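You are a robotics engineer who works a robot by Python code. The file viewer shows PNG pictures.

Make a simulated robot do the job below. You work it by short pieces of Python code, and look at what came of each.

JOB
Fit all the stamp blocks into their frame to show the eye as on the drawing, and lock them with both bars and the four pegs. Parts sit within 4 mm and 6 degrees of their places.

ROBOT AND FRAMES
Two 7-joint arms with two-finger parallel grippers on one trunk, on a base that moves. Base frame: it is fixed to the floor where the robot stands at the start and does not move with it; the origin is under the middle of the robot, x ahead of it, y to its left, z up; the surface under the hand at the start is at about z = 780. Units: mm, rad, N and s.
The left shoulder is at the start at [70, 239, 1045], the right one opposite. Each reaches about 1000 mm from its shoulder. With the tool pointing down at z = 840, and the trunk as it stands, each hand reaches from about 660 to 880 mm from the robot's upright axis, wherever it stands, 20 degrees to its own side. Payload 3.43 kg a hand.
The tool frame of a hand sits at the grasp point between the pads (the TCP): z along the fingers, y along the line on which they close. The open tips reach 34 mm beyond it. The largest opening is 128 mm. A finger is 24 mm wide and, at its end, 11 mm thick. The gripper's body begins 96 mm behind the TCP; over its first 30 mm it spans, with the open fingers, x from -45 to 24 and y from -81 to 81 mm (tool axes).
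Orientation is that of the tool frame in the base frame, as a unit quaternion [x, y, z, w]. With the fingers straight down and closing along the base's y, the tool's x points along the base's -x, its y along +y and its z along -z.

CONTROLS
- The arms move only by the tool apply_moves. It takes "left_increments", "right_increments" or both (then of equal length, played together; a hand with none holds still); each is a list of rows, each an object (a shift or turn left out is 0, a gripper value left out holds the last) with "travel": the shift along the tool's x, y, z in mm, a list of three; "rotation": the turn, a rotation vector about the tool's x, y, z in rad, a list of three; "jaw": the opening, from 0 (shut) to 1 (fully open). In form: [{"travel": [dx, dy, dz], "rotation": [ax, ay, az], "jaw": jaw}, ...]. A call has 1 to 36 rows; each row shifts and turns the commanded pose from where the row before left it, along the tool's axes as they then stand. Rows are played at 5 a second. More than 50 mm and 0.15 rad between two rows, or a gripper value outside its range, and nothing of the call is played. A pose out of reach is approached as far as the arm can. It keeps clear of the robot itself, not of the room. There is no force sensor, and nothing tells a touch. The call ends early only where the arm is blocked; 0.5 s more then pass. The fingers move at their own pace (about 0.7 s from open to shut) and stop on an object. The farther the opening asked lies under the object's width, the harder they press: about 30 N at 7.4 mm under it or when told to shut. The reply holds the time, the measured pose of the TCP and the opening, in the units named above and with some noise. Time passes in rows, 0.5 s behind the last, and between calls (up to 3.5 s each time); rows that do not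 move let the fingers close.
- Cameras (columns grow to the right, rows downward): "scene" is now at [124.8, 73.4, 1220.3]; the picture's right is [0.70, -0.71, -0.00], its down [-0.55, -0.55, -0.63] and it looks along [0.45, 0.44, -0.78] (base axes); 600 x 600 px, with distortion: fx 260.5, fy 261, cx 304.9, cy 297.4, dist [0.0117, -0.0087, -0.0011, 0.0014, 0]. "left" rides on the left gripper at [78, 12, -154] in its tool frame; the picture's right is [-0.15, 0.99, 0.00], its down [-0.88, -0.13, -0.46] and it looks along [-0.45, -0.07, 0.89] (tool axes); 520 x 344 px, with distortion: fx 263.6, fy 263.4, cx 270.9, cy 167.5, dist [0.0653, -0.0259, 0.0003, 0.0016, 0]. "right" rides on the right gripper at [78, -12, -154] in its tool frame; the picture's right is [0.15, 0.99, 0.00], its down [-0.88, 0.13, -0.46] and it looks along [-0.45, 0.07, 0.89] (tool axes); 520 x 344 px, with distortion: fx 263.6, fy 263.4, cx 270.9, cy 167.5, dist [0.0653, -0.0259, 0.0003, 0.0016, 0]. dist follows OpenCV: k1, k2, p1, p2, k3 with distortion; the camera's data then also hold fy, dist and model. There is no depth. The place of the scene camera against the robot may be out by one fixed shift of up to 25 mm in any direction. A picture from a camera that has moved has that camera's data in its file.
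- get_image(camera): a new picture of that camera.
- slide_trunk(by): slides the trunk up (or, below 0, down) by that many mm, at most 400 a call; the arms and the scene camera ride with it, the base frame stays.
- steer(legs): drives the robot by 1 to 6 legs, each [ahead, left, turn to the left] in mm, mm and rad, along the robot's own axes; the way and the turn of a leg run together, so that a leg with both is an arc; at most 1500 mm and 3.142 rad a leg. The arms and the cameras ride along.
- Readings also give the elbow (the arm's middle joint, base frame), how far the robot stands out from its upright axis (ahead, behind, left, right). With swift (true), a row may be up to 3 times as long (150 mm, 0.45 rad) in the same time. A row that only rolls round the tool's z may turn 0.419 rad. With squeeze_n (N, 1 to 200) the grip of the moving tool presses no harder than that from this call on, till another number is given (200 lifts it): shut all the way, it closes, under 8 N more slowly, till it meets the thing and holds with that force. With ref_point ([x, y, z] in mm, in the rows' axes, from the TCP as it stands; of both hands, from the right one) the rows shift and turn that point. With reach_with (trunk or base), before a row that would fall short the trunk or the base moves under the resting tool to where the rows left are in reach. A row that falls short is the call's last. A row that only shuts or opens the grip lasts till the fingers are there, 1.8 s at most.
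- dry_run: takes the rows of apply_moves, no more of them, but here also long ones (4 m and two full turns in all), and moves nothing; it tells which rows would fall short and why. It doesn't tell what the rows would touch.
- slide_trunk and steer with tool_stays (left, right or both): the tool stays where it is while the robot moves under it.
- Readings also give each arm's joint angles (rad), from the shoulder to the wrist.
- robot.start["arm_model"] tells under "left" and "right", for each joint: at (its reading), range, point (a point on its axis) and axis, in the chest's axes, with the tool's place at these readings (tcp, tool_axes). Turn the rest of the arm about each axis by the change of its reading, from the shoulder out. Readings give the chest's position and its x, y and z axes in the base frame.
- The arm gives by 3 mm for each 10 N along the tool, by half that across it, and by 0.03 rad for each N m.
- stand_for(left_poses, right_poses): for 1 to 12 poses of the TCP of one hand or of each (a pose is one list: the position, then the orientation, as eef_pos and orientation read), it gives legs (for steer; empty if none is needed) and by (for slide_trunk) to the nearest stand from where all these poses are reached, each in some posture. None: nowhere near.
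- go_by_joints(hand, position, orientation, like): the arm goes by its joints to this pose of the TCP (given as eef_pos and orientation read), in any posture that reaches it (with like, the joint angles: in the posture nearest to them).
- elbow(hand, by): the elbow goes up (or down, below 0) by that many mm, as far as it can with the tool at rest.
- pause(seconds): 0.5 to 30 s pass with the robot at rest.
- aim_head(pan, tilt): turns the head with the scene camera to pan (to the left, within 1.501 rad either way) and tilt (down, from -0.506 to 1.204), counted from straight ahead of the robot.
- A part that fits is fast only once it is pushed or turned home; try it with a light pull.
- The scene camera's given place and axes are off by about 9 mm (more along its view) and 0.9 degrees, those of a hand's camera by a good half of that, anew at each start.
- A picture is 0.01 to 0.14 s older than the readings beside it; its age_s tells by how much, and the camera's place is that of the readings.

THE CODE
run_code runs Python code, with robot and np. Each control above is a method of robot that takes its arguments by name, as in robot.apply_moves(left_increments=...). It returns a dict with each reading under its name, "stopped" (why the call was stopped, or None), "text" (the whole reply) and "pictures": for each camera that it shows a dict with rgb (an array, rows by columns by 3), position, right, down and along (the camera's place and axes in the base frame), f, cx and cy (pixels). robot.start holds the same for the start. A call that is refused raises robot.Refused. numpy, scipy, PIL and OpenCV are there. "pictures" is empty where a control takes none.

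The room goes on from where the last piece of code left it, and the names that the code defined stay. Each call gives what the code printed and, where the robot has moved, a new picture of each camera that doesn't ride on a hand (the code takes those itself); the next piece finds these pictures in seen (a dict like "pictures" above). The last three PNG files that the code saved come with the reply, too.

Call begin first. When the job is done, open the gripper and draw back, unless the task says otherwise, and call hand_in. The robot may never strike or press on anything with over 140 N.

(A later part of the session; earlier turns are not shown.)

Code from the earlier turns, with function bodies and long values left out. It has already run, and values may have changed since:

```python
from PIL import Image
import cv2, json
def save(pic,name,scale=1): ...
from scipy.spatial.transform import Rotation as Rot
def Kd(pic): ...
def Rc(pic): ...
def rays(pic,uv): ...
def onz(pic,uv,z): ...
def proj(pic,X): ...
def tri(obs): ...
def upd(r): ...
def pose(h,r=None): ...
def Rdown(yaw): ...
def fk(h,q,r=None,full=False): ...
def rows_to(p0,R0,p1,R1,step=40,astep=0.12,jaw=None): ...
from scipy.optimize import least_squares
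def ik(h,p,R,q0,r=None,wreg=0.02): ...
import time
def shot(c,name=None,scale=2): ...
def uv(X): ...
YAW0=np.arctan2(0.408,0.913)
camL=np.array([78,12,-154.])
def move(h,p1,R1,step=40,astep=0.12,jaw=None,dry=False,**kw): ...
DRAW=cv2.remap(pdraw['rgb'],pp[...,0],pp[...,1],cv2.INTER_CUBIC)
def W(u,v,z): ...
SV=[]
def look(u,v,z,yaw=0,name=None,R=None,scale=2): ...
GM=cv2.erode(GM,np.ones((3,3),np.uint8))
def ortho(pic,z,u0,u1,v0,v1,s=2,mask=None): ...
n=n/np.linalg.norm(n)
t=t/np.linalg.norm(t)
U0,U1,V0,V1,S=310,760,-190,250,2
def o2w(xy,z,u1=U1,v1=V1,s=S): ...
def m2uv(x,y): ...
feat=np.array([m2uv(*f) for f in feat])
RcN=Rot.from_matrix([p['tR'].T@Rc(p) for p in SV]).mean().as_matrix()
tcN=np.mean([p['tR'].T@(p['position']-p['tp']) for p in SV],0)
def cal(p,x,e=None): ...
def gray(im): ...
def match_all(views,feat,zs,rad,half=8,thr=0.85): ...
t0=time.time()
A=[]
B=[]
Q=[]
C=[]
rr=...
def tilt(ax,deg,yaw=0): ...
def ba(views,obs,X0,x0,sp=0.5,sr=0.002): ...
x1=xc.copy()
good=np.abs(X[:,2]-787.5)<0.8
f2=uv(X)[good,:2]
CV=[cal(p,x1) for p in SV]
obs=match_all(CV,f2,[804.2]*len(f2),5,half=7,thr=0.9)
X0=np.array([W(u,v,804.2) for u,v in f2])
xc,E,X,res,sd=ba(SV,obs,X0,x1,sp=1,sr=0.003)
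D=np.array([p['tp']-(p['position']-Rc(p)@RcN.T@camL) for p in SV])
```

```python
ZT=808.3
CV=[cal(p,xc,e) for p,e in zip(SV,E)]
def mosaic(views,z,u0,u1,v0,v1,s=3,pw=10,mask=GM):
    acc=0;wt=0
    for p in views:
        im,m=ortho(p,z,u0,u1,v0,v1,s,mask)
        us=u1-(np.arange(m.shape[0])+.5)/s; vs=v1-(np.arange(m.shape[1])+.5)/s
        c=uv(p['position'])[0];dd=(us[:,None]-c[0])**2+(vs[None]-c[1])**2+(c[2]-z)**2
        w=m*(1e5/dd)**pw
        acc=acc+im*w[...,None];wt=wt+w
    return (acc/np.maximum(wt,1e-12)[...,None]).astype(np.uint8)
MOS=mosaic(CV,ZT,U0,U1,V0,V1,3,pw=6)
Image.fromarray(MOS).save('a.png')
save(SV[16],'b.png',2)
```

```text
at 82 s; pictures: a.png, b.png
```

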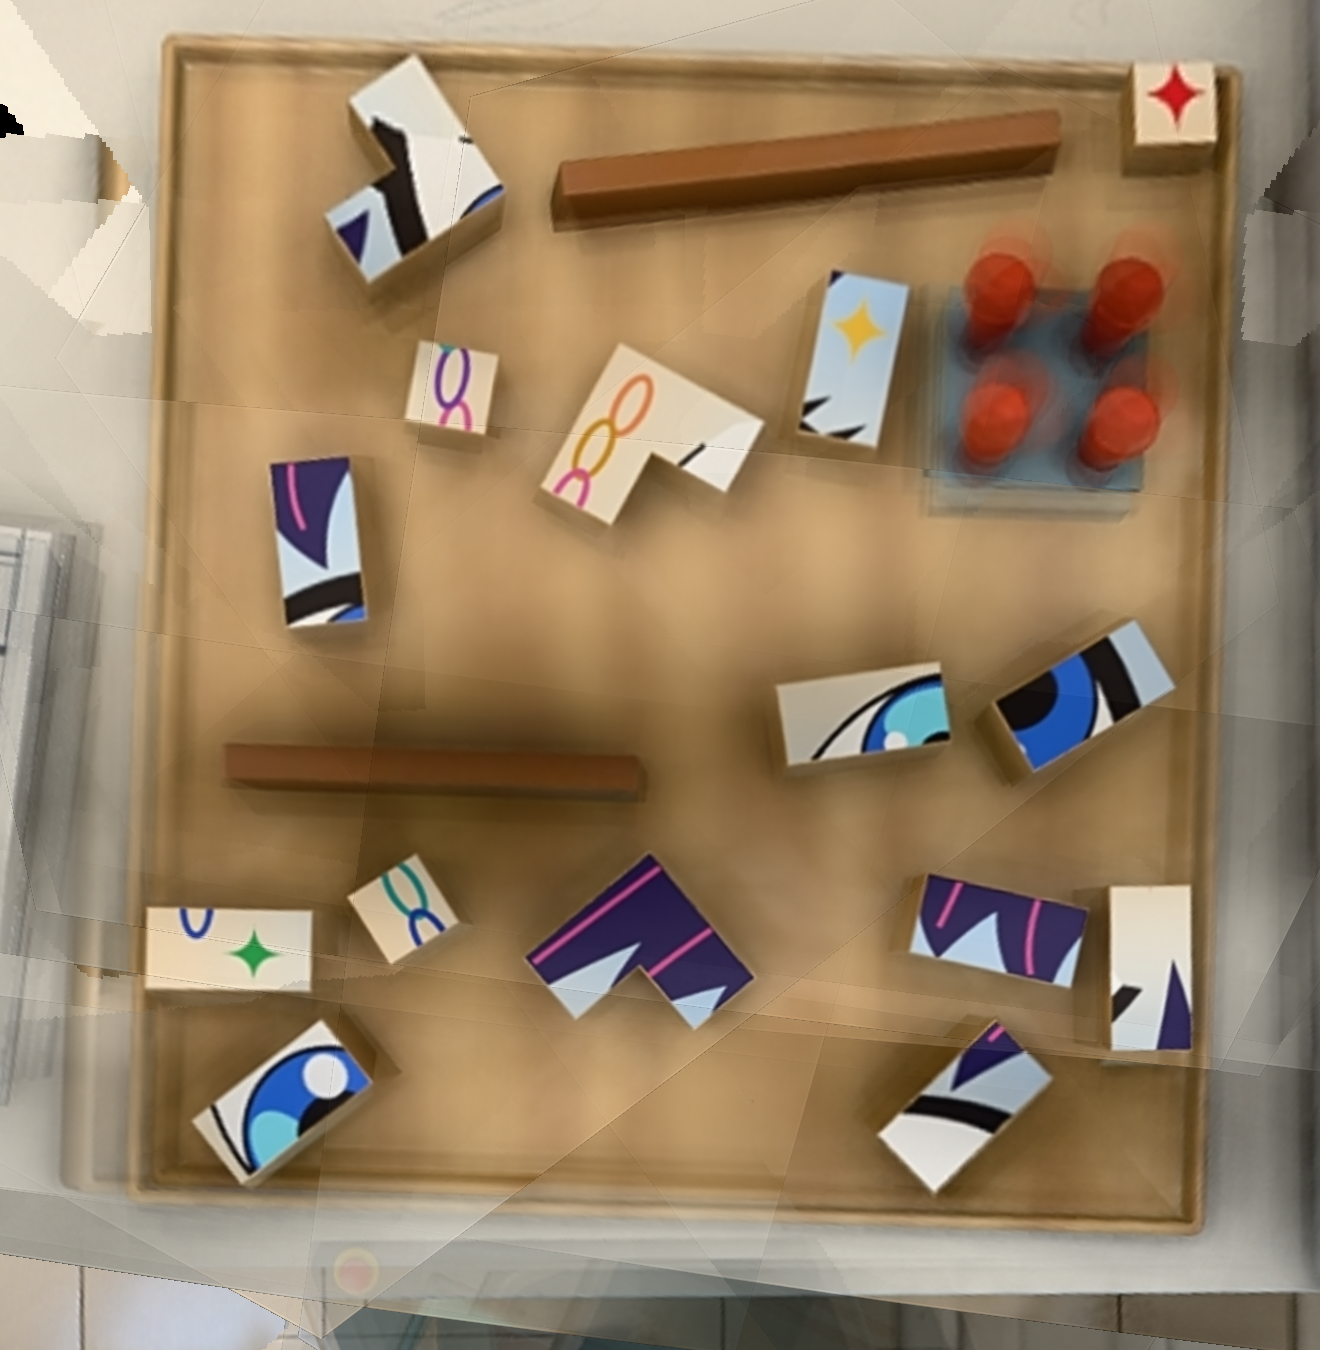

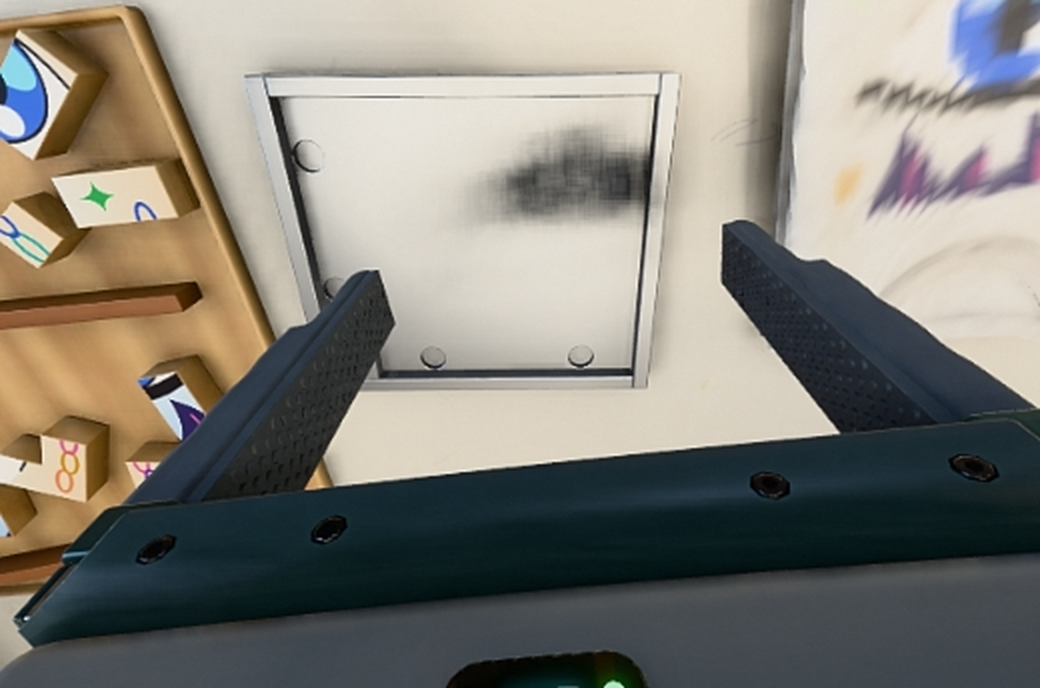

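```python
look(530,330,880,name='a.png',scale=3)
look(430,420,880,yaw=0)
look(480,330,900,yaw=-1.57)
look(440,400,900,yaw=-3.1,name='b.png',scale=3)
look(470,420,900,yaw=1.57)
look(510,330,900,R=tilt(t,-25),name='c.png',scale=3)
look(480,380,960);
```

```text
22 [531.639 331.325 880.   ] [1.038, 1.504, -1.581, 1.868, 1.356, -1.065, 0.84] [66.2, 604.1, 1289.4]
23 [429.702 418.172 881.5  ] [0.949, 1.763, -1.688, 2.016, 1.316, -0.873, 0.761] [-28.5, 607.4, 1343.7]
24 [479.765 331.177 897.   ] [0.915, 1.595, -1.499, 2.032, 1.297, -1.044, -0.639] [36.4, 607.4, 1311.2]
25 [439.961 400.443 898.2  ] [0.852, 1.752, -1.545, 2.046, 1.333, -0.908, -2.299] [-20.7, 606.0, 1349.1]
26 [470.684 419.683 901.4  ] [-0.838, 2.26, -0.606, 1.929, -0.044, 0.082, -2.126] [225.9, 523.9, 1474.8]
27 [507.662 328.896 901.2  ] [-1.117, 2.492, -0.524, 2.196, -0.525, -0.773, -2.993] [325.0, 453.2, 1441.7]
28 [478.827 379.57  957.4  ] [-0.628, 2.295, -0.602, 2.033, -0.963, 0.199, -2.752] [196.0, 513.8, 1520.9]
at 108 s; pictures: scene, a.png, b.png, c.png
```

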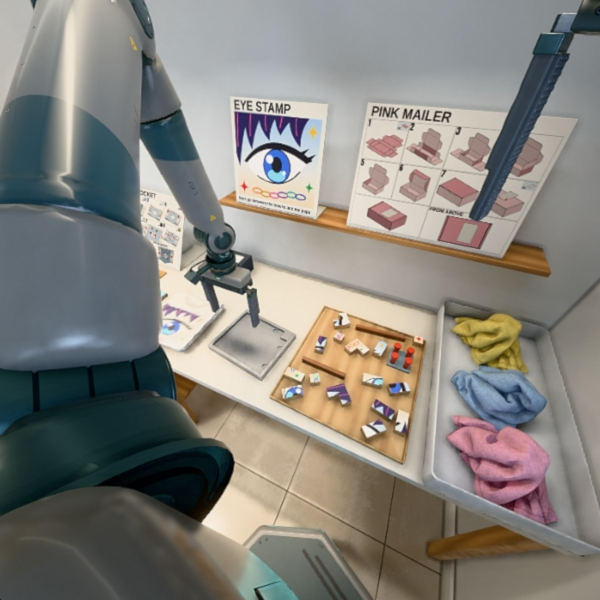

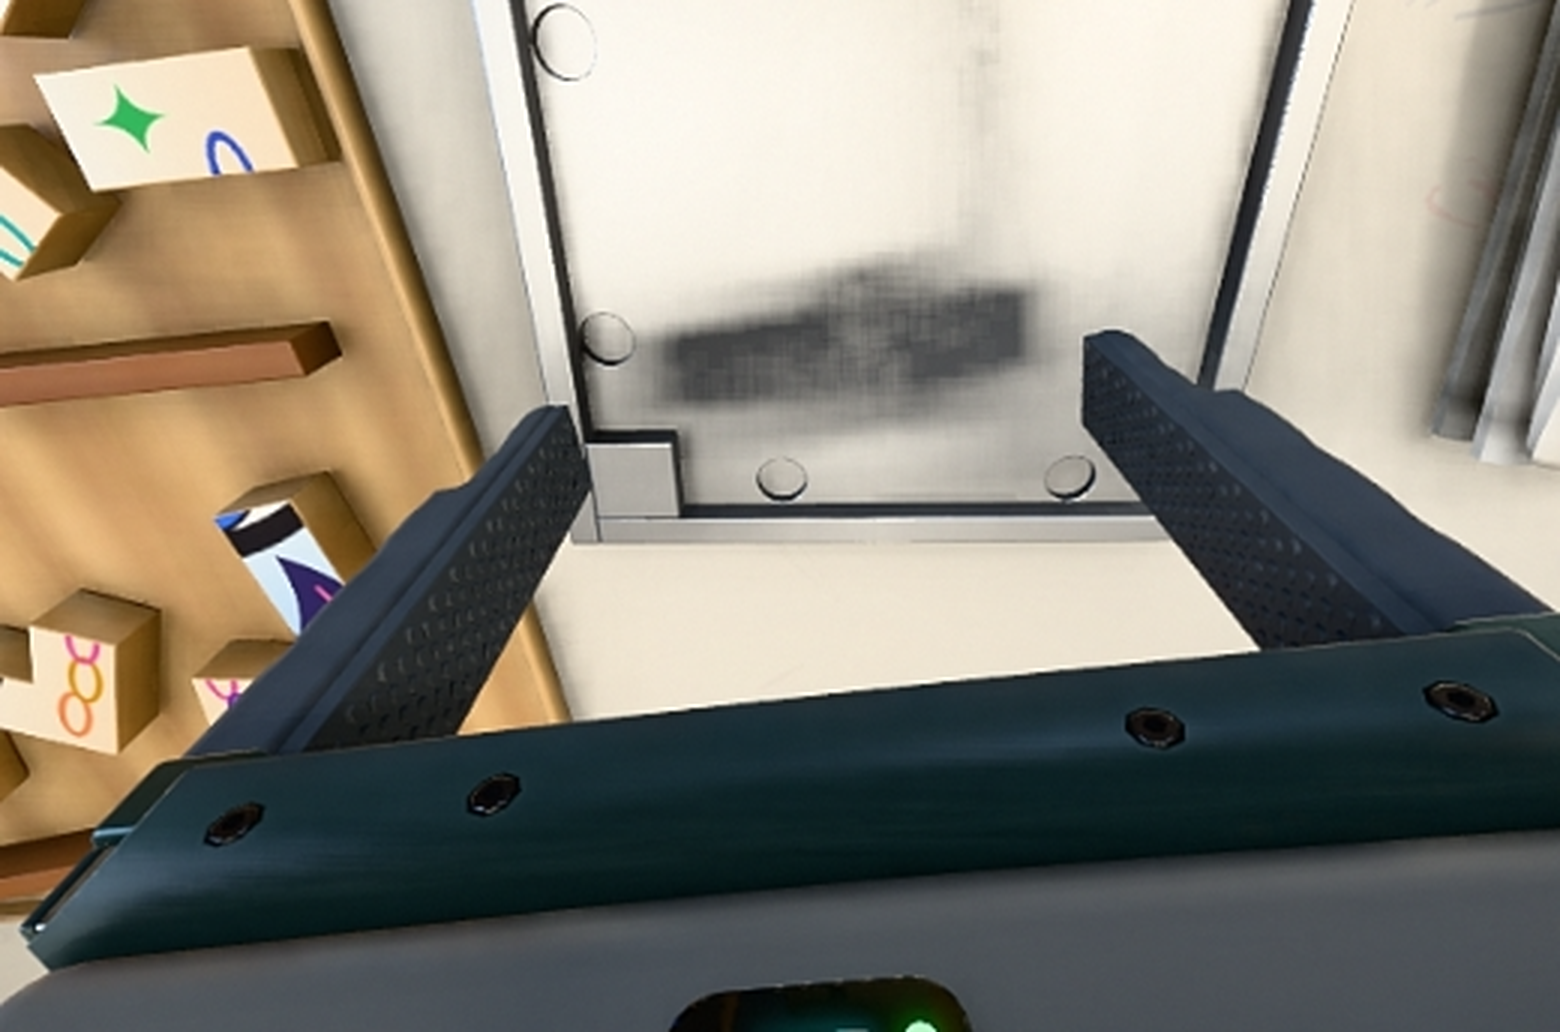

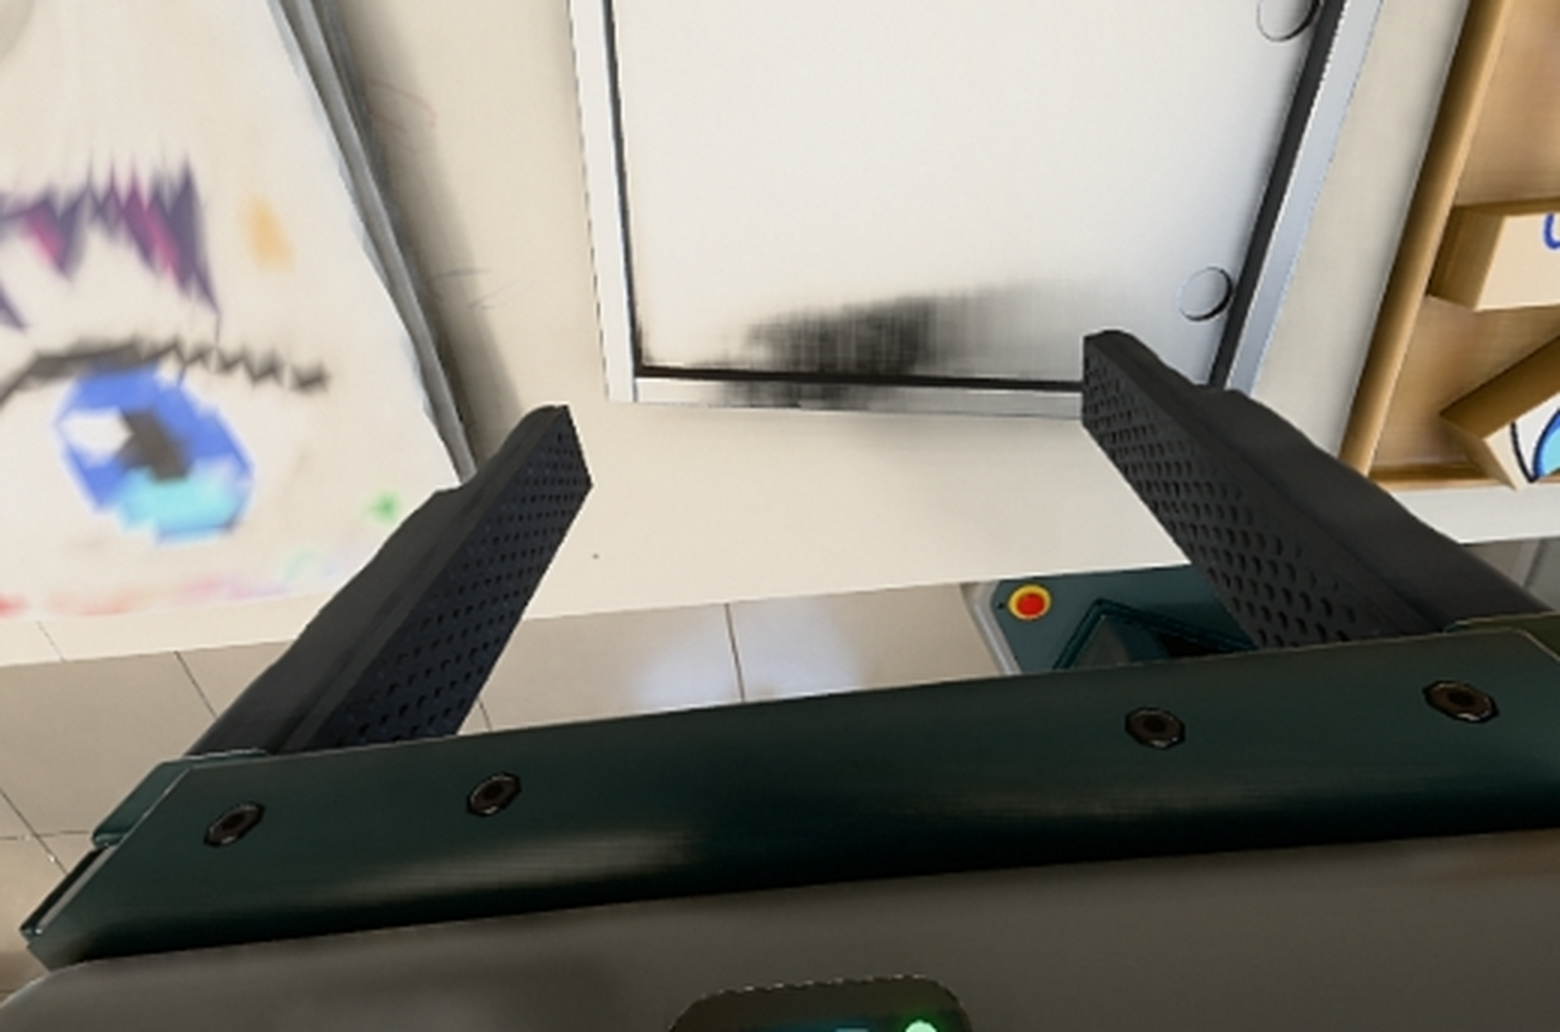

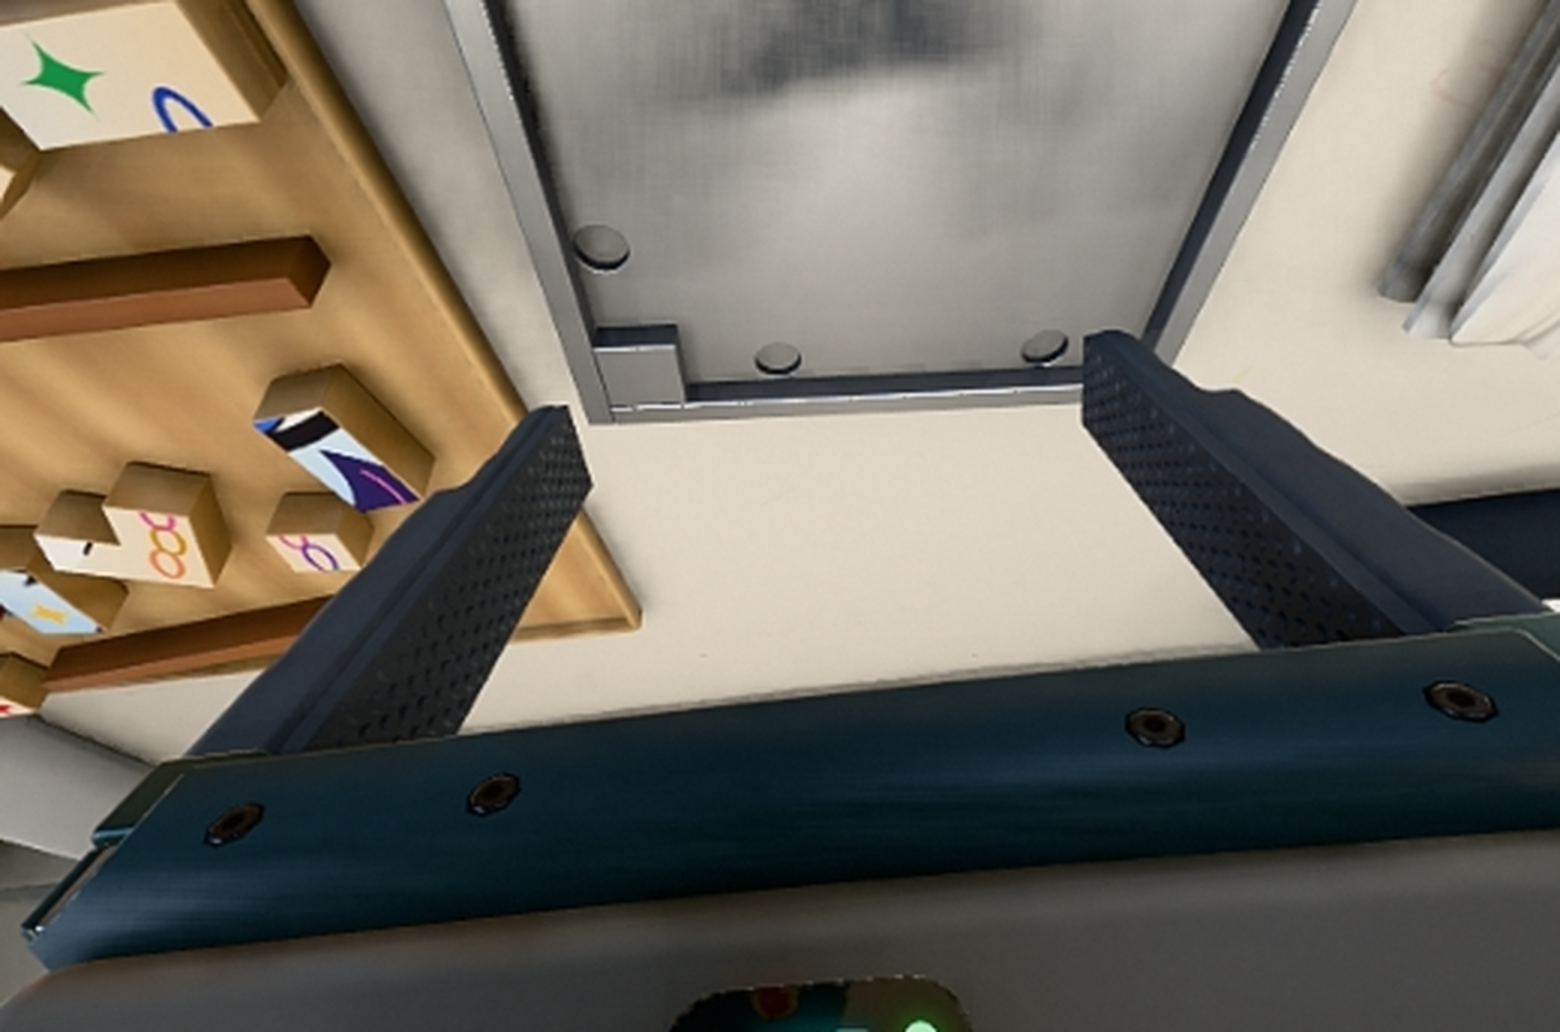

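```python
r=move('left',W(450,380,1030),Rdown(YAW0))
qa=np.array(r['left_joint angles']);qb,e,m=ik('left',W(450,340,1030),Rdown(YAW0),np.array([1.0,1.6,-1.4,2.0,1.4,-1.2,0.8]),wreg=0.5)
print(qa,qb,e)
for s_ in np.linspace(0,1,9):
    p,R,pts,ax=fk('left',qa+(qb-qa)*s_,full=True);print(uv(p)[0].round(),uv(pts[5])[0].round(),uv(pts[3])[0].round(),R[:,2])
```

```text
[-0.262  2.307 -0.74   2.171 -1.178  0.4   -2.59 ] [ 0.843  1.806 -1.152  2.219  1.518 -1.242  0.876] 0.00914738309224796
[ 447.  379. 1034.] [ 447.  377. 1270.] [ 310.  424. 1575.] [-0.003  0.008 -1.   ]
[ 490.  330. 1050.] [ 439.  387. 1273.] [ 280.  456. 1564.] [ 0.297 -0.131 -0.946]
[ 543.  315. 1079.] [ 433.  393. 1273.] [ 255.  484. 1545.] [ 0.563 -0.114 -0.819]
[ 586.  332. 1105.] [ 429.  395. 1270.] [ 234.  509. 1522.] [ 0.716  0.026 -0.697]
[ 605.  366. 1112.] [ 428.  392. 1266.] [ 219.  529. 1494.] [ 0.731  0.206 -0.65 ]
[ 598.  397. 1097.] [ 430.  385. 1262.] [ 210.  545. 1464.] [ 0.628  0.336 -0.702]
[ 565.  405. 1066.] [ 435.  374. 1260.] [ 208.  556. 1433.] [ 0.449  0.347 -0.823]
[ 513.  384. 1038.] [ 442.  358. 1261.] [ 212.  562. 1403.] [ 0.232  0.223 -0.947]
[ 450.  340. 1030.] [ 450.  340. 1266.] [ 221.  563. 1376.] [-0. -0. -1.]
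at 109 s; pictures: scene
```

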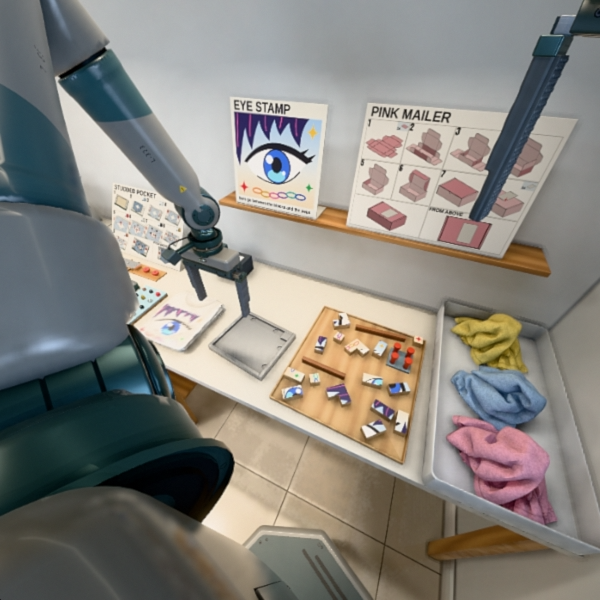

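```python
r=upd(robot.go_by_joints(hand='left',position=[float(x) for x in W(450,340,1030)],orientation=[float(x) for x in Rot.from_matrix(Rdown(YAW0)).as_quat()],like=[float(x) for x in qb]));print(r['text'])
FV=[cal(SV[i],xc) for i in (0,16,21,22,23,24,25,26,27,28)]
ims=[ortho(p,792,360,620,240,500,2,None)[0] for p in FV]
Image.fromarray(np.vstack([np.hstack(ims[1:4]),np.hstack(ims[4:7]),np.hstack(ims[7:10])])).save('a.png')
```

```text
time: 115.3
left_eef_pos: [273.1, 495.1, 1030.4]
left_orientation: [-0.21, 0.978, -0.002, -0.001]
left_gripper_width: 128.3
left_joint angles: [0.778, 1.819, -1.098, 2.222, 1.531, -1.222, 0.876]
left_elbow: [-31.1, 604.2, 1384.1]
right_eef_pos: [378.1, 25.7, 1405.8]
right_orientation: [0.0, 1.0, -0.001, -0.001]
right_gripper_width: 128.0
right_joint angles: [1.939, 0.012, -1.082, 1.606, -1.143, 2.014, -1.36]
right_elbow: [405.0, -274.8, 1486.9]
trunk travel left (down, up): [-800.0, 140.0]
robot x, y, heading: [-54.9, -59.6, -0.003]
stands out: [542.0, 299.0, 739.0, 308.0]
chest position: [-52.7, -57.3, 1319.1]
chest axes: [[1.0, 0.0, -0.0027], [0.0, 1.0, -0.0024], [0.0027, 0.0024, 1.0]]
head pan, tilt: [0.852, 0.752]
at 115 s; pictures: scene, a.png
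```

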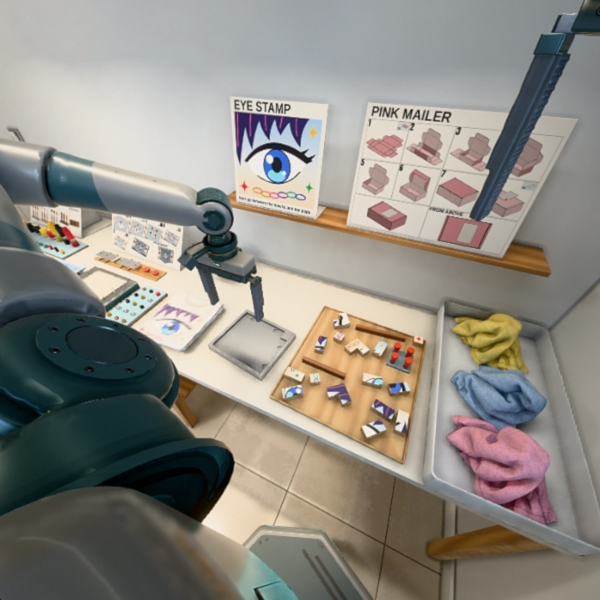

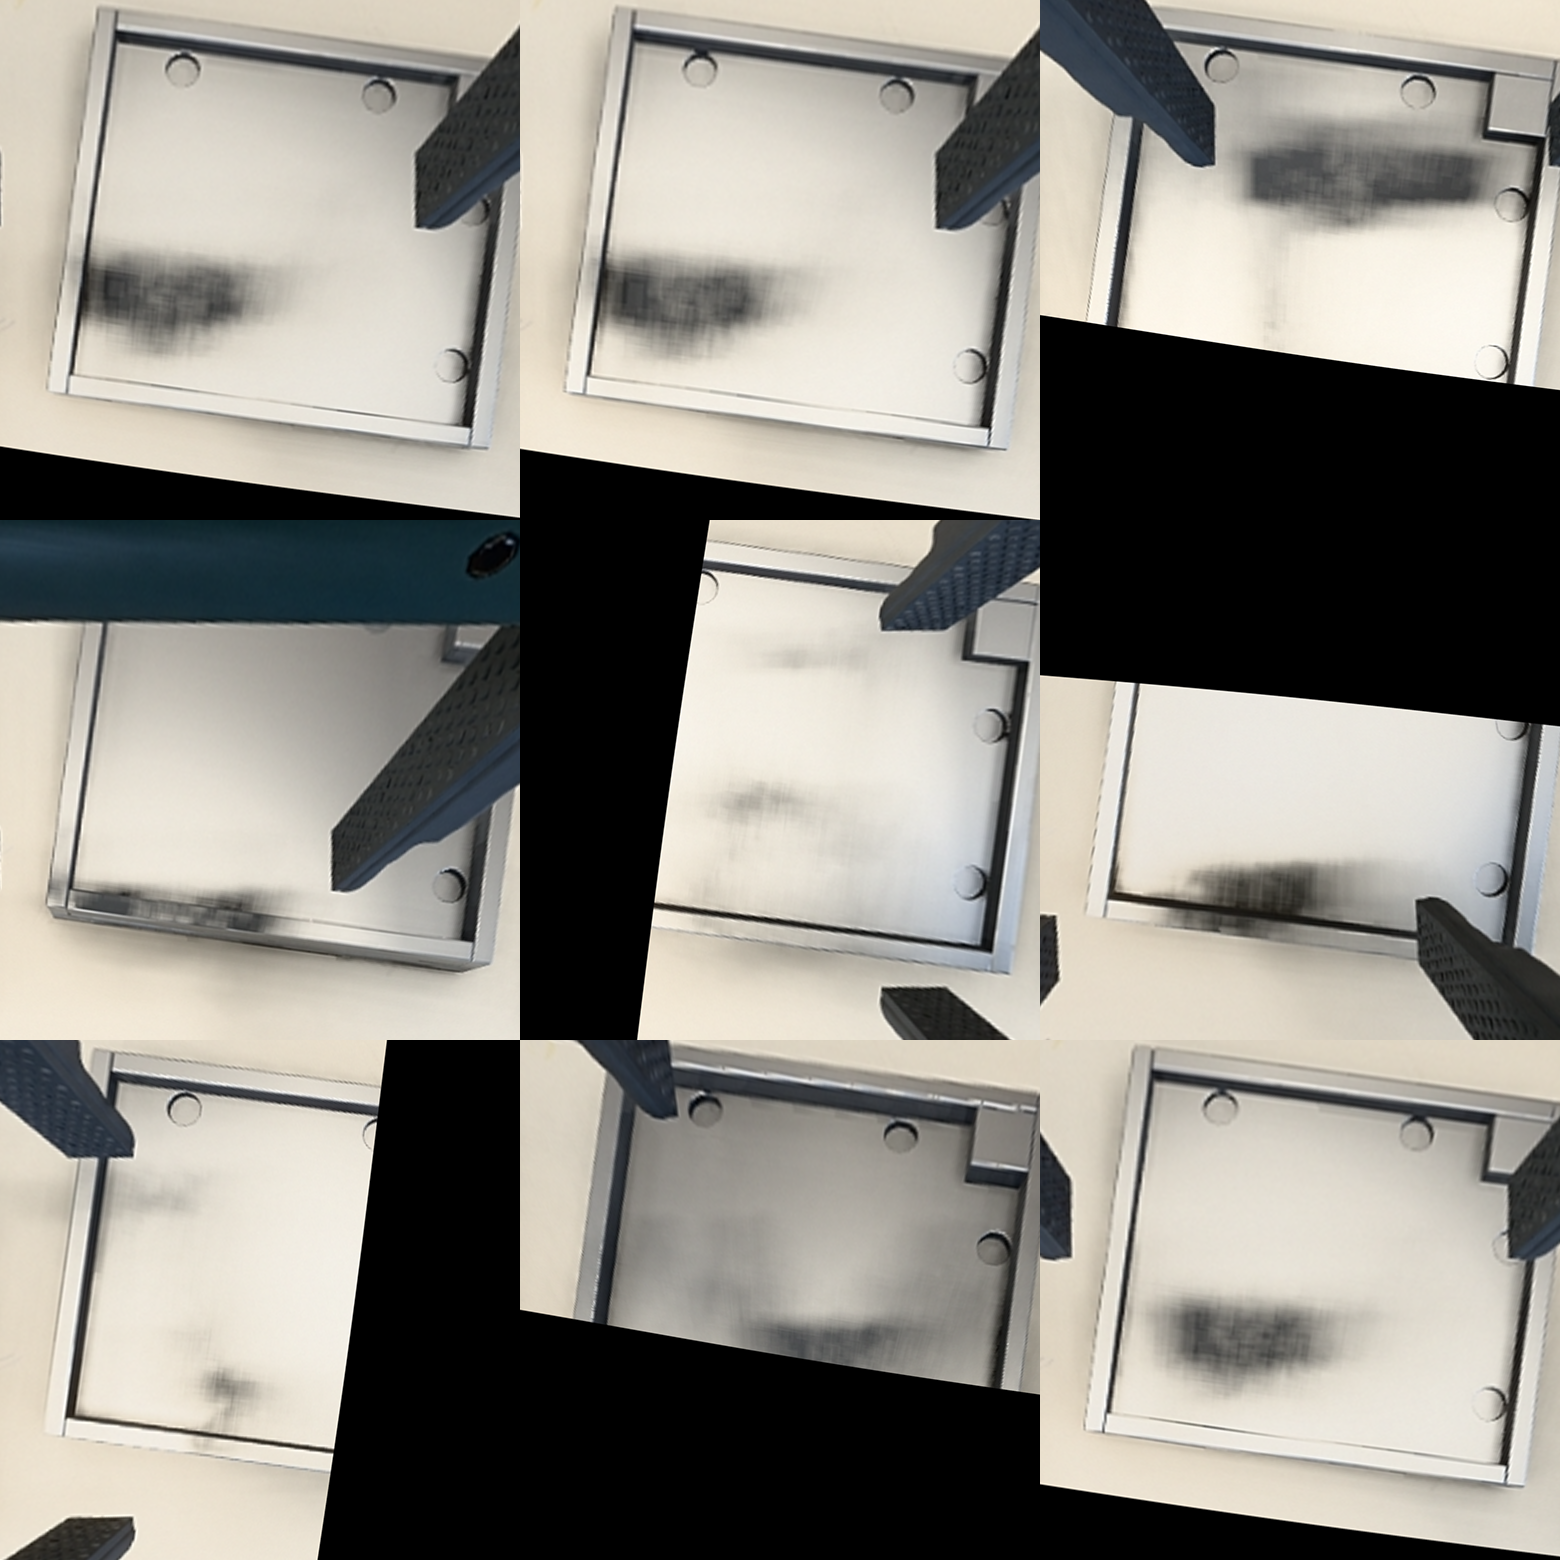

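```python
from scipy.ndimage import map_coordinates,gaussian_filter
# frame params: ox,oy,ang(of X axis in base),Wi,Di,ztop,zfloor,cbx,cby
o=W(431,464,0)
fp=np.array([o[0],o[1],YAW0-np.pi/2-np.radians(7.3),201,173,796,785,171,143.])
def F2W(P_,f=None):
    f=fp if f is None else f
    P_=np.atleast_2d(np.array(P_,float));c,s_=np.cos(f[2]),np.sin(f[2])
    return np.c_[f[0]+c*P_[:,0]-s_*P_[:,1],f[1]+s_*P_[:,0]+c*P_[:,1],P_[:,2]]
def W2F(P_,f=None):
    f=fp if f is None else f
    P_=np.atleast_2d(np.array(P_,float));c,s_=np.cos(f[2]),np.sin(f[2]);dx=P_[:,0]-f[0];dy=P_[:,1]-f[1]
    return np.c_[c*dx+s_*dy,-s_*dx+c*dy,P_[:,2]]
def walls(f):
    Wi,Di,zt,zf,cx,cy=f[3:9]
    # (a,b,inward normal)
    return [((0,0),(Wi,0),(0,1)),((0,0),(0,Di),(1,0)),((0,Di),(cx,Di),(0,-1)),((Wi,0),(Wi,cy),(-1,0)),((cx,cy),(cx,Di),(-1,0)),((cx,cy),(Wi,cy),(0,-1))]
def wall_pts(f,k,top,s_):
    a,b,nn=walls(f)[k];a=np.array(a);b=np.array(b)
    return F2W(np.c_[a+np.outer(s_,b-a),np.full(len(s_),f[5] if top else f[6])],f)
def find_edges(p,A,B,sign,rad,mask=GM,minc=8,g=None):
    # A: image points, B: unit image direction; look for the strongest sign*gradient along B
    if g is None: g=cv2.cvtColor(p['rgb'],cv2.COLOR_RGB2GRAY).astype(float)
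    ss=np.arange(-rad-1,rad+1.01,0.25)
    Q=A[:,None,:]+ss[None,:,None]*B[:,None,:]
    T=np.c_[-B[:,1],B[:,0]]
    pr=sum(map_coordinates(g,[Q[...,1]+k*T[:,1:2],Q[...,0]+k*T[:,0:1]],order=3,mode='nearest') for k in (-1,0,1))/3
    ok=map_coordinates(mask if mask is not None else np.ones_like(GM),[Q[...,1],Q[...,0]],order=0,mode='constant').min(1)>0
    gr=sign*(pr[:,4:]-pr[:,:-4]);s2=ss[2:-2];i=gr.argmax(1);ar=np.arange(len(A))
    ok&=(i>0)&(i<len(s2)-1)&(gr[ar,i]>minc);i=np.clip(i,1,len(s2)-2)
    y0,y1,y2=gr[ar,i-1],gr[ar,i],gr[ar,i+1]
    off=s2[i]+0.25*0.5*(y0-y2)/np.minimum(y0-2*y1+y2,-1e-9)
    return A+off[:,None]*B,ok
def frame_obs(views,f,rad):
    O=[]
    for vi,p in enumerate(views):
        cF=W2F(p['position'],f)[0]
        for k,(a,b,nn) in enumerate(walls(f)):
            if np.dot(cF[:2]-np.array(a),nn)<45: continue
            L=np.linalg.norm(np.subtract(a,b));s_=np.linspace(6/L,1-6/L,max(3,int(L/6)))
            T_=proj(p,wall_pts(f,k,1,s_));B_=proj(p,wall_pts(f,k,0,s_));T2=proj(p,wall_pts(f,k,1,s_+0.01))
            tt=T2-T_;tt/=np.linalg.norm(tt,axis=1,keepdims=True);N=np.c_[-tt[:,1],tt[:,0]];N*=np.sign(((B_-T_)*N).sum(1))[:,None]
            for top,A,sg in((1,T_,-1),(0,B_,1)):
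                Q,ok=find_edges(p,A,N,sg,rad,minc=20)
                if ok.sum()>=3: O.append((vi,k,top,s_[ok],Q[ok],N[ok]))
    return O
def adj(p,e):
    q=dict(p);R=Rot.from_rotvec(e[3:]).as_matrix()@Rc(p);q['position']=p['position']+e[:3];q['right'],q['down'],q['along']=R.T;return q
EF=np.zeros((len(FV),6))
for rad in (5,2.5,1.5):
    O=frame_obs([adj(p,e) for p,e in zip(FV,EF)],fp,rad)
    def f(a):
        f_=a[:9];E_=a[9:].reshape(-1,6);vs=[adj(p,e) for p,e in zip(FV,E_)]
        rr=np.concatenate([((proj(vs[vi],wall_pts(f_,k,top,s_))-Q)*N).sum(1) for vi,k,top,s_,Q,N in O])/0.5
        rr=rr/(1+rr**2)**0.35
        return np.r_[rr,(E_/[.6,.6,.6,.001,.001,.001]).ravel()]
    s_=least_squares(f,np.r_[fp,EF.ravel()],x_scale='jac',max_nfev=15)
    fp=s_.x[:9];EF=s_.x[9:].reshape(-1,6);print(fp,np.median(np.abs(s_.fun))*.5,len(s_.fun))
print(EF*[1,1,1,1000,1000,1000])
FV2=[adj(p,e) for p,e in zip(FV,EF)]
def overlay(p,lines,sc=3,crop=None):
    im=np.array(Image.fromarray(p['rgb']).resize((520*sc,344*sc),Image.BICUBIC))
    for L,col in lines:
        L=np.array(L,float);L=np.vstack([np.linspace(L[i],L[i+1],8) for i in range(len(L)-1)])
        q=(proj(p,L)+.5)*sc-.5
        cv2.polylines(im,[np.int32(np.round(q*16))],False,col,1,cv2.LINE_AA,4)
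    if crop: im=im[crop[1]*sc:crop[3]*sc,crop[0]*sc:crop[2]*sc]
    return im
def frame_lines(f=None):
    f=fp if f is None else f
    return [(wall_pts(f,k,top,np.array([0,1.])),(255,0,0) if top else (0,200,0)) for k in range(6) for top in (0,1)]
Image.fromarray(overlay(FV2[3],frame_lines(),5,(130,0,460,200))).save('a.png')
Image.fromarray(overlay(FV2[8],frame_lines(),5,(130,0,460,200))).save('b.png')
```

```text
[205.106 600.784  -1.281 198.364 170.196 800.048 788.897 170.046 141.82 ] 0.11085076752086095 1368
[205.13  600.788  -1.281 198.353 170.17  800.062 788.915 170.035 141.814] 0.10699006695914408 1358
[205.133 600.785  -1.281 198.354 170.168 800.062 788.937 170.032 141.805] 0.10650236045342437 1346
[[-0.474 -0.141  1.069 -0.293  0.303 -0.155]
 [ 0.029  0.568  0.493  0.369 -0.1    0.322]
 [ 0.815 -0.159 -0.599 -0.1   -0.624  0.215]
 [-0.077 -0.634 -1.148 -0.519  0.211 -0.479]
 [ 0.013  0.034  0.119  0.062 -0.123  0.284]
 [ 0.264 -0.115 -0.495 -0.001 -0.088 -0.032]
 [-0.699 -0.021 -0.301  0.038  0.612 -0.11 ]
 [ 0.257  0.5    0.719  0.37   0.039 -0.233]
 [-0.273  0.52  -0.242  0.171  0.068  0.355]
 [ 0.143 -0.553  0.386 -0.582 -0.13  -0.086]]
at 115 s; pictures: a.png, b.png
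```

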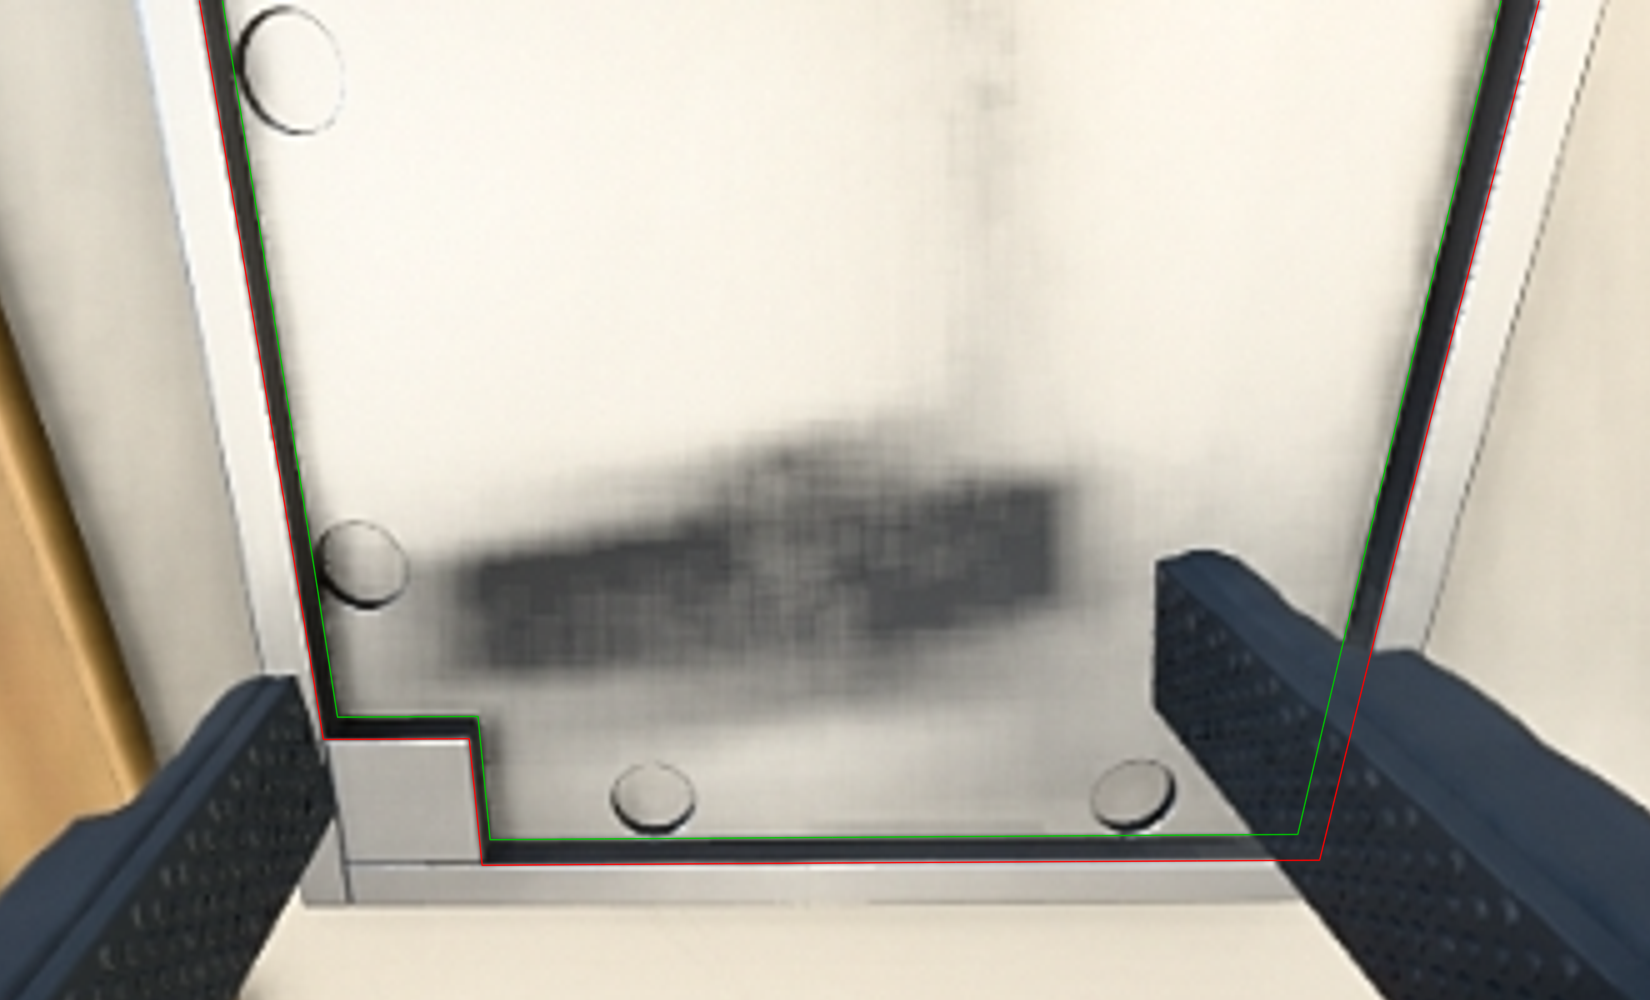

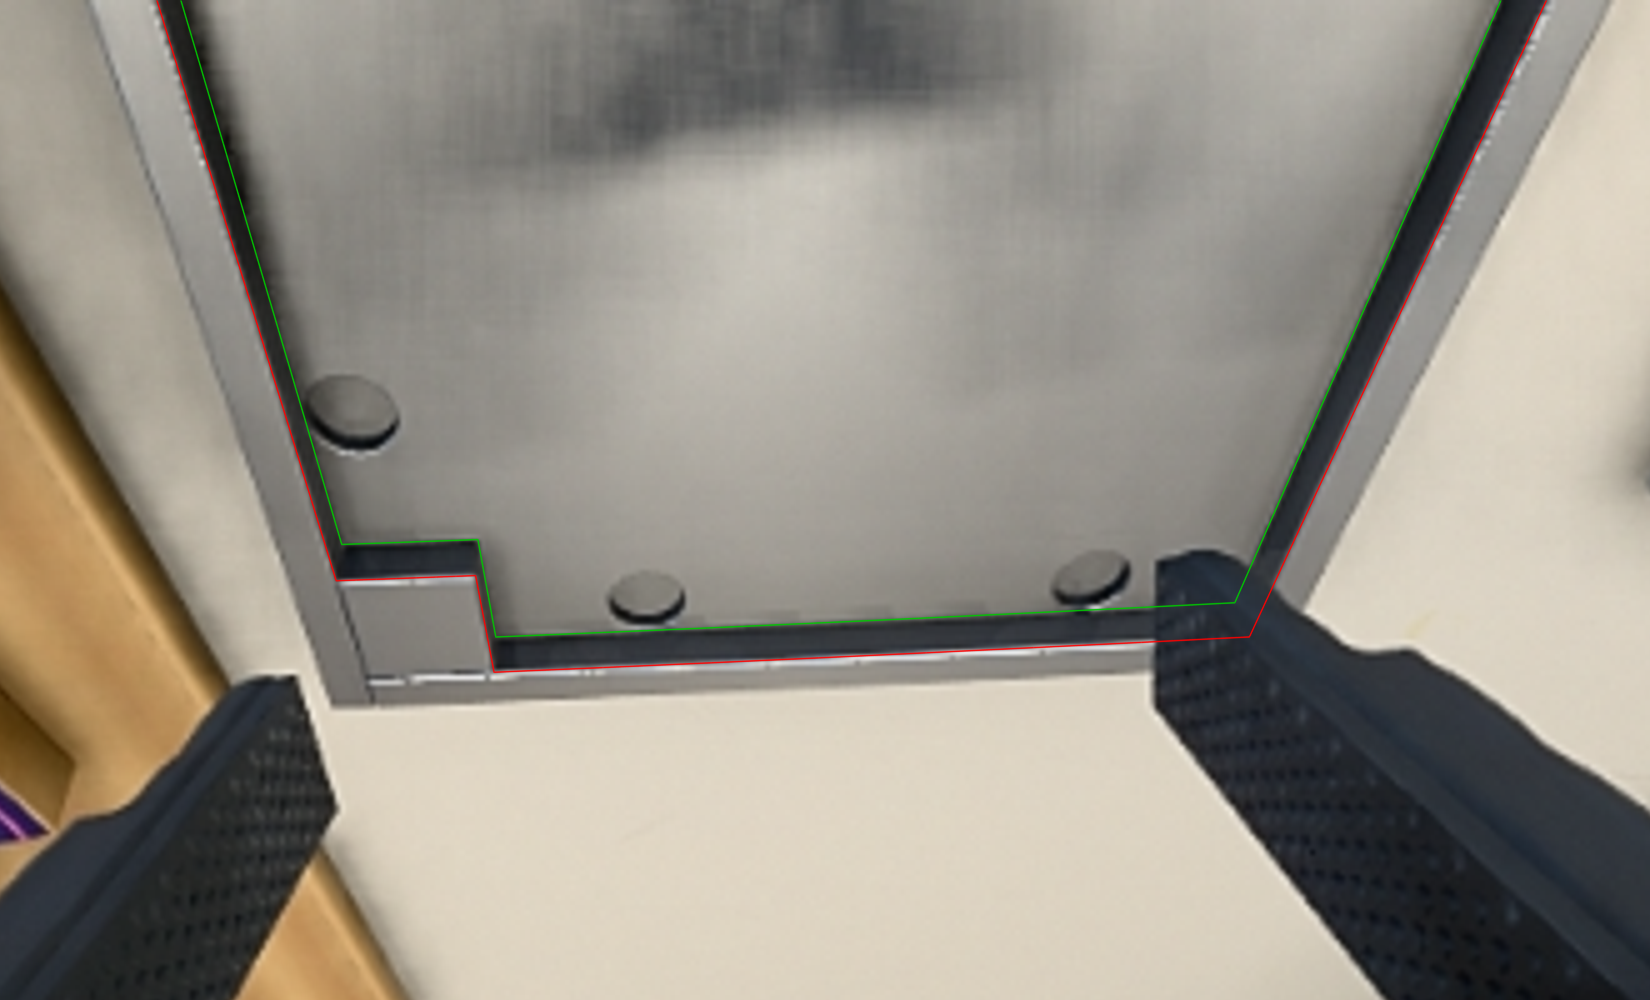

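```python
PITCH=28.
BL={'A':([(0,0),(1,0),(0,1)],(0,140),(651,854),(0,84),(527,959)),
'B':([(3,0),(4,0)],(84,140),(929,875),(140,140),(1087,910)),
'C':([(2,0),(2,1)],(56,140),(271,465),(56,84),(288,628)),
'D':([(5,0),(5,1)],(140,140),(832,270),(140,84),(799,432)),
'E':([(1,1),(1,2)],(28,112),(996,1021),(28,56),(878,1135)),
'F':([(0,2),(0,3)],(0,84),(1191,1049),(0,28),(1190,885)),
'G':([(2,2),(2,3)],(56,84),(322,1020),(56,28),(193,1121)),
'H':([(3,1),(3,2)],(84,112),(1135,620),(84,56),(993,703)),
'I':([(4,1),(4,2),(5,2)],(112,56),(503,188),(112,112),(368,282)),
'J':([(3,3),(4,3)],(84,56),(950,741),(140,56),(787,765)),
'K':([(5,3),(5,4)],(140,56),(312,910),(140,0),(147,907)),
'L':([(0,4)],(0,28),(1135,62),(0,0),(1135,143)),
'M':([(1,3),(1,4),(2,4)],(28,0),(621,344),(28,56),(764,422)),
'N':([(3,4)],(84,28),(406,420),(112,28),(420,341)),
'O':([(4,4)],(112,28),(416,855),(140,28),(460,923))}
def outline(cells,g=0.4):
    E_=set()
    for c,r_ in cells:
        x,y=c,4-r_
        for a,b in [((x,y),(x+1,y)),((x+1,y),(x+1,y+1)),((x+1,y+1),(x,y+1)),((x,y+1),(x,y))]:
            if (b,a) in E_: E_.remove((b,a))
            else: E_.add((a,b))
    nx=dict(E_);a=min(nx);L=[a]
    while nx[L[-1]]!=a: L.append(nx[L[-1]])
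    L=np.array(L,float);out=[]
    for i in range(len(L)):
        d0=L[i]-L[i-1];d1=L[(i+1)%len(L)]-L[i]
        if abs(d0@d1)<.5: out.append(L[i]*PITCH+g*(np.array([-d0[1],d0[0]])+np.array([-d1[1],d1[0]])))
    return np.array(out)
def R2(a): return np.array([[np.cos(a),-np.sin(a)],[np.sin(a),np.cos(a)]])
CELLS={k:v[0] for k,v in BL.items()}
CEN={k:np.mean([[(c+.5)*PITCH,(4.5-r_)*PITCH] for c,r_ in CELLS[k]],0) for k in BL}
BP={}   # pose: base x,y of centroid, angle of picture-X axis in base
for k,(cells,a,pa,b,pb_) in BL.items():
    A_=W(*m2uv(*pa),0)[:2];B_=W(*m2uv(*pb_),0)[:2];a=np.array(a,float);b=np.array(b,float)
    th=np.arctan2(*(B_-A_)[::-1])-np.arctan2(*(b-a)[::-1])
    BP[k]=np.r_[(A_+B_)/2+R2(th)@(CEN[k]-(a+b)/2),th]
def B2W(k,P_,bp=None,z=ZT):
    bp=BP[k] if bp is None else bp
    Q=(np.atleast_2d(P_)-CEN[k])@R2(bp[2]).T+bp[:2];return np.c_[Q,np.full(len(Q),z)]
def edge_samples(poly,step=2.5,marg=2.5):
    S_=[];N_=[];I_=[]
    for i in range(len(poly)):
        a,b=poly[i],poly[(i+1)%len(poly)];L=np.linalg.norm(b-a);d_=(b-a)/L
        for s_ in np.linspace(marg,L-marg,max(2,int(L/step))): S_.append(a+d_*s_);N_.append([d_[1],-d_[0]]);I_.append(i)
    return np.array(S_),np.array(N_),np.array(I_)
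def cedges(p,A,B,rad,mask=None,minc=15):
    im=p['rgb'].astype(float);ss=np.arange(-rad-1,rad+1.01,0.25)
    Q=A[:,None,:]+ss[None,:,None]*B[:,None,:]
    pr=np.stack([map_coordinates(im[...,c],[Q[...,1],Q[...,0]],order=3,mode='nearest') for c in range(3)],-1)
    ok=map_coordinates(mask if mask is not None else np.ones(im.shape[:2],np.uint8),[Q[...,1],Q[...,0]],order=0,mode='constant').min(1)>0
    gr=np.linalg.norm(pr[:,4:]-pr[:,:-4],axis=2);s2=ss[2:-2];i=gr.argmax(1);ar=np.arange(len(A))
    ok&=(i>0)&(i<len(s2)-1)&(gr[ar,i]>minc);i=np.clip(i,1,len(s2)-2)
    y0,y1,y2=gr[ar,i-1],gr[ar,i],gr[ar,i+1]
    off=s2[i]+0.25*0.5*(y0-y2)/np.minimum(y0-2*y1+y2,-1e-9)
    return A+off[:,None]*B,ok
def fit_block(k,views,bp,z=ZT,g=0.4,fitg=False,rads=(2,1.25),mask=GM):
    bp=np.r_[bp,g]
    for rad in rads:
        S_,N_,I_=edge_samples(outline(CELLS[k],bp[3]));S0=S_+N_*bp[3];rows=[]
        for p in views:
            A=proj(p,B2W(k,S_,bp,z))
            if ((B2W(k,S_,bp,z)-p['position'])@p['along']).min()<50: continue
            T=proj(p,B2W(k,S_+np.c_[-N_[:,1],N_[:,0]],bp,z))-A;T/=np.linalg.norm(T,axis=1,keepdims=True)
            Q,ok=cedges(p,A,np.c_[-T[:,1],T[:,0]],rad,mask)
            if ok.sum()>3:
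                w=200/np.linalg.norm(p['position']-np.r_[bp[:2],z])
                rows.append((onz(p,Q[ok],z)[:,:2],S0[ok],N_[ok],np.full(ok.sum(),w)))
        Xw,S1,N1,w=[np.concatenate(x) for x in zip(*rows)]
        def f(a):
            L=(Xw-a[:2])@R2(a[2])+CEN[k]
            return np.r_[w*(((L-S1)*N1).sum(1)+a[3]),(a[3]-g)*(0.01 if fitg else 100)]
        s_=least_squares(f,bp,loss='cauchy',f_scale=0.25);bp=s_.x
    return bp,len(w),np.median(np.abs(s_.fun))
for k in BP:
    b,nn,e=fit_block(k,CV,BP[k],fitg=True);BP[k]=b[:3]
    print(k,uv(np.r_[b[:2],0])[0,:2],np.degrees((b[2]-fp[2]+np.pi)%(2*np.pi)-np.pi).round(1),b[3].round(2),nn,e.round(2))
# assemble
SC=5;TEX=np.zeros((140*SC,168*SC,3),np.uint8)
gx,gy=np.meshgrid((np.arange(168*SC)+.5)/SC,140-(np.arange(140*SC)+.5)/SC)
for k in BP:
    m=np.zeros(gx.shape,bool)
    for c,r_ in CELLS[k]: m[r_*28*SC:(r_+1)*28*SC,c*28*SC:(c+1)*28*SC]=True
    Q=uv(B2W(k,np.c_[gx[m],gy[m]]))
    TEX[m]=np.stack([map_coordinates(MOS[...,c].astype(float),[(U1-Q[:,0])*3-.5,(V1-Q[:,1])*3-.5],order=1) for c in range(3)],-1)
Image.fromarray(np.hstack([TEX,cv2.resize(DRAW,(840,700))])).save('a.png')
```

```text
A [443.861  36.203] -42.5 0.91 1140 0.13
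B [449.729 -83.258] -5.2 0.77 810 0.16
C [579.334 144.018] 13.0 0.76 753 0.14
D [640.535 -34.586] -4.0 0.63 705 0.11
E [391.044 -71.697] -38.6 0.7 473 0.13
F [ 437.322 -133.699] -171.9 0.67 648 0.1
G [392.808 156.24 ] -44.3 0.61 445 0.12
H [ 528.416 -111.762] -52.0 0.89 904 0.11
I [702.896 112.767] 131.4 0.73 488 0.14
J [522.263 -37.903] -164.0 0.6 971 0.09
K [443.492 173.669] -83.7 0.55 621 0.08
L [ 725.603 -141.645] 9.4 0.64 179 0.09
M [614.843  34.414] -111.4 0.5 1407 0.08
N [630.595  99.377] 87.0 0.55 498 0.11
O [456.853 115.607] -50.4 0.57 627 0.07
at 115 s; pictures: a.png
```

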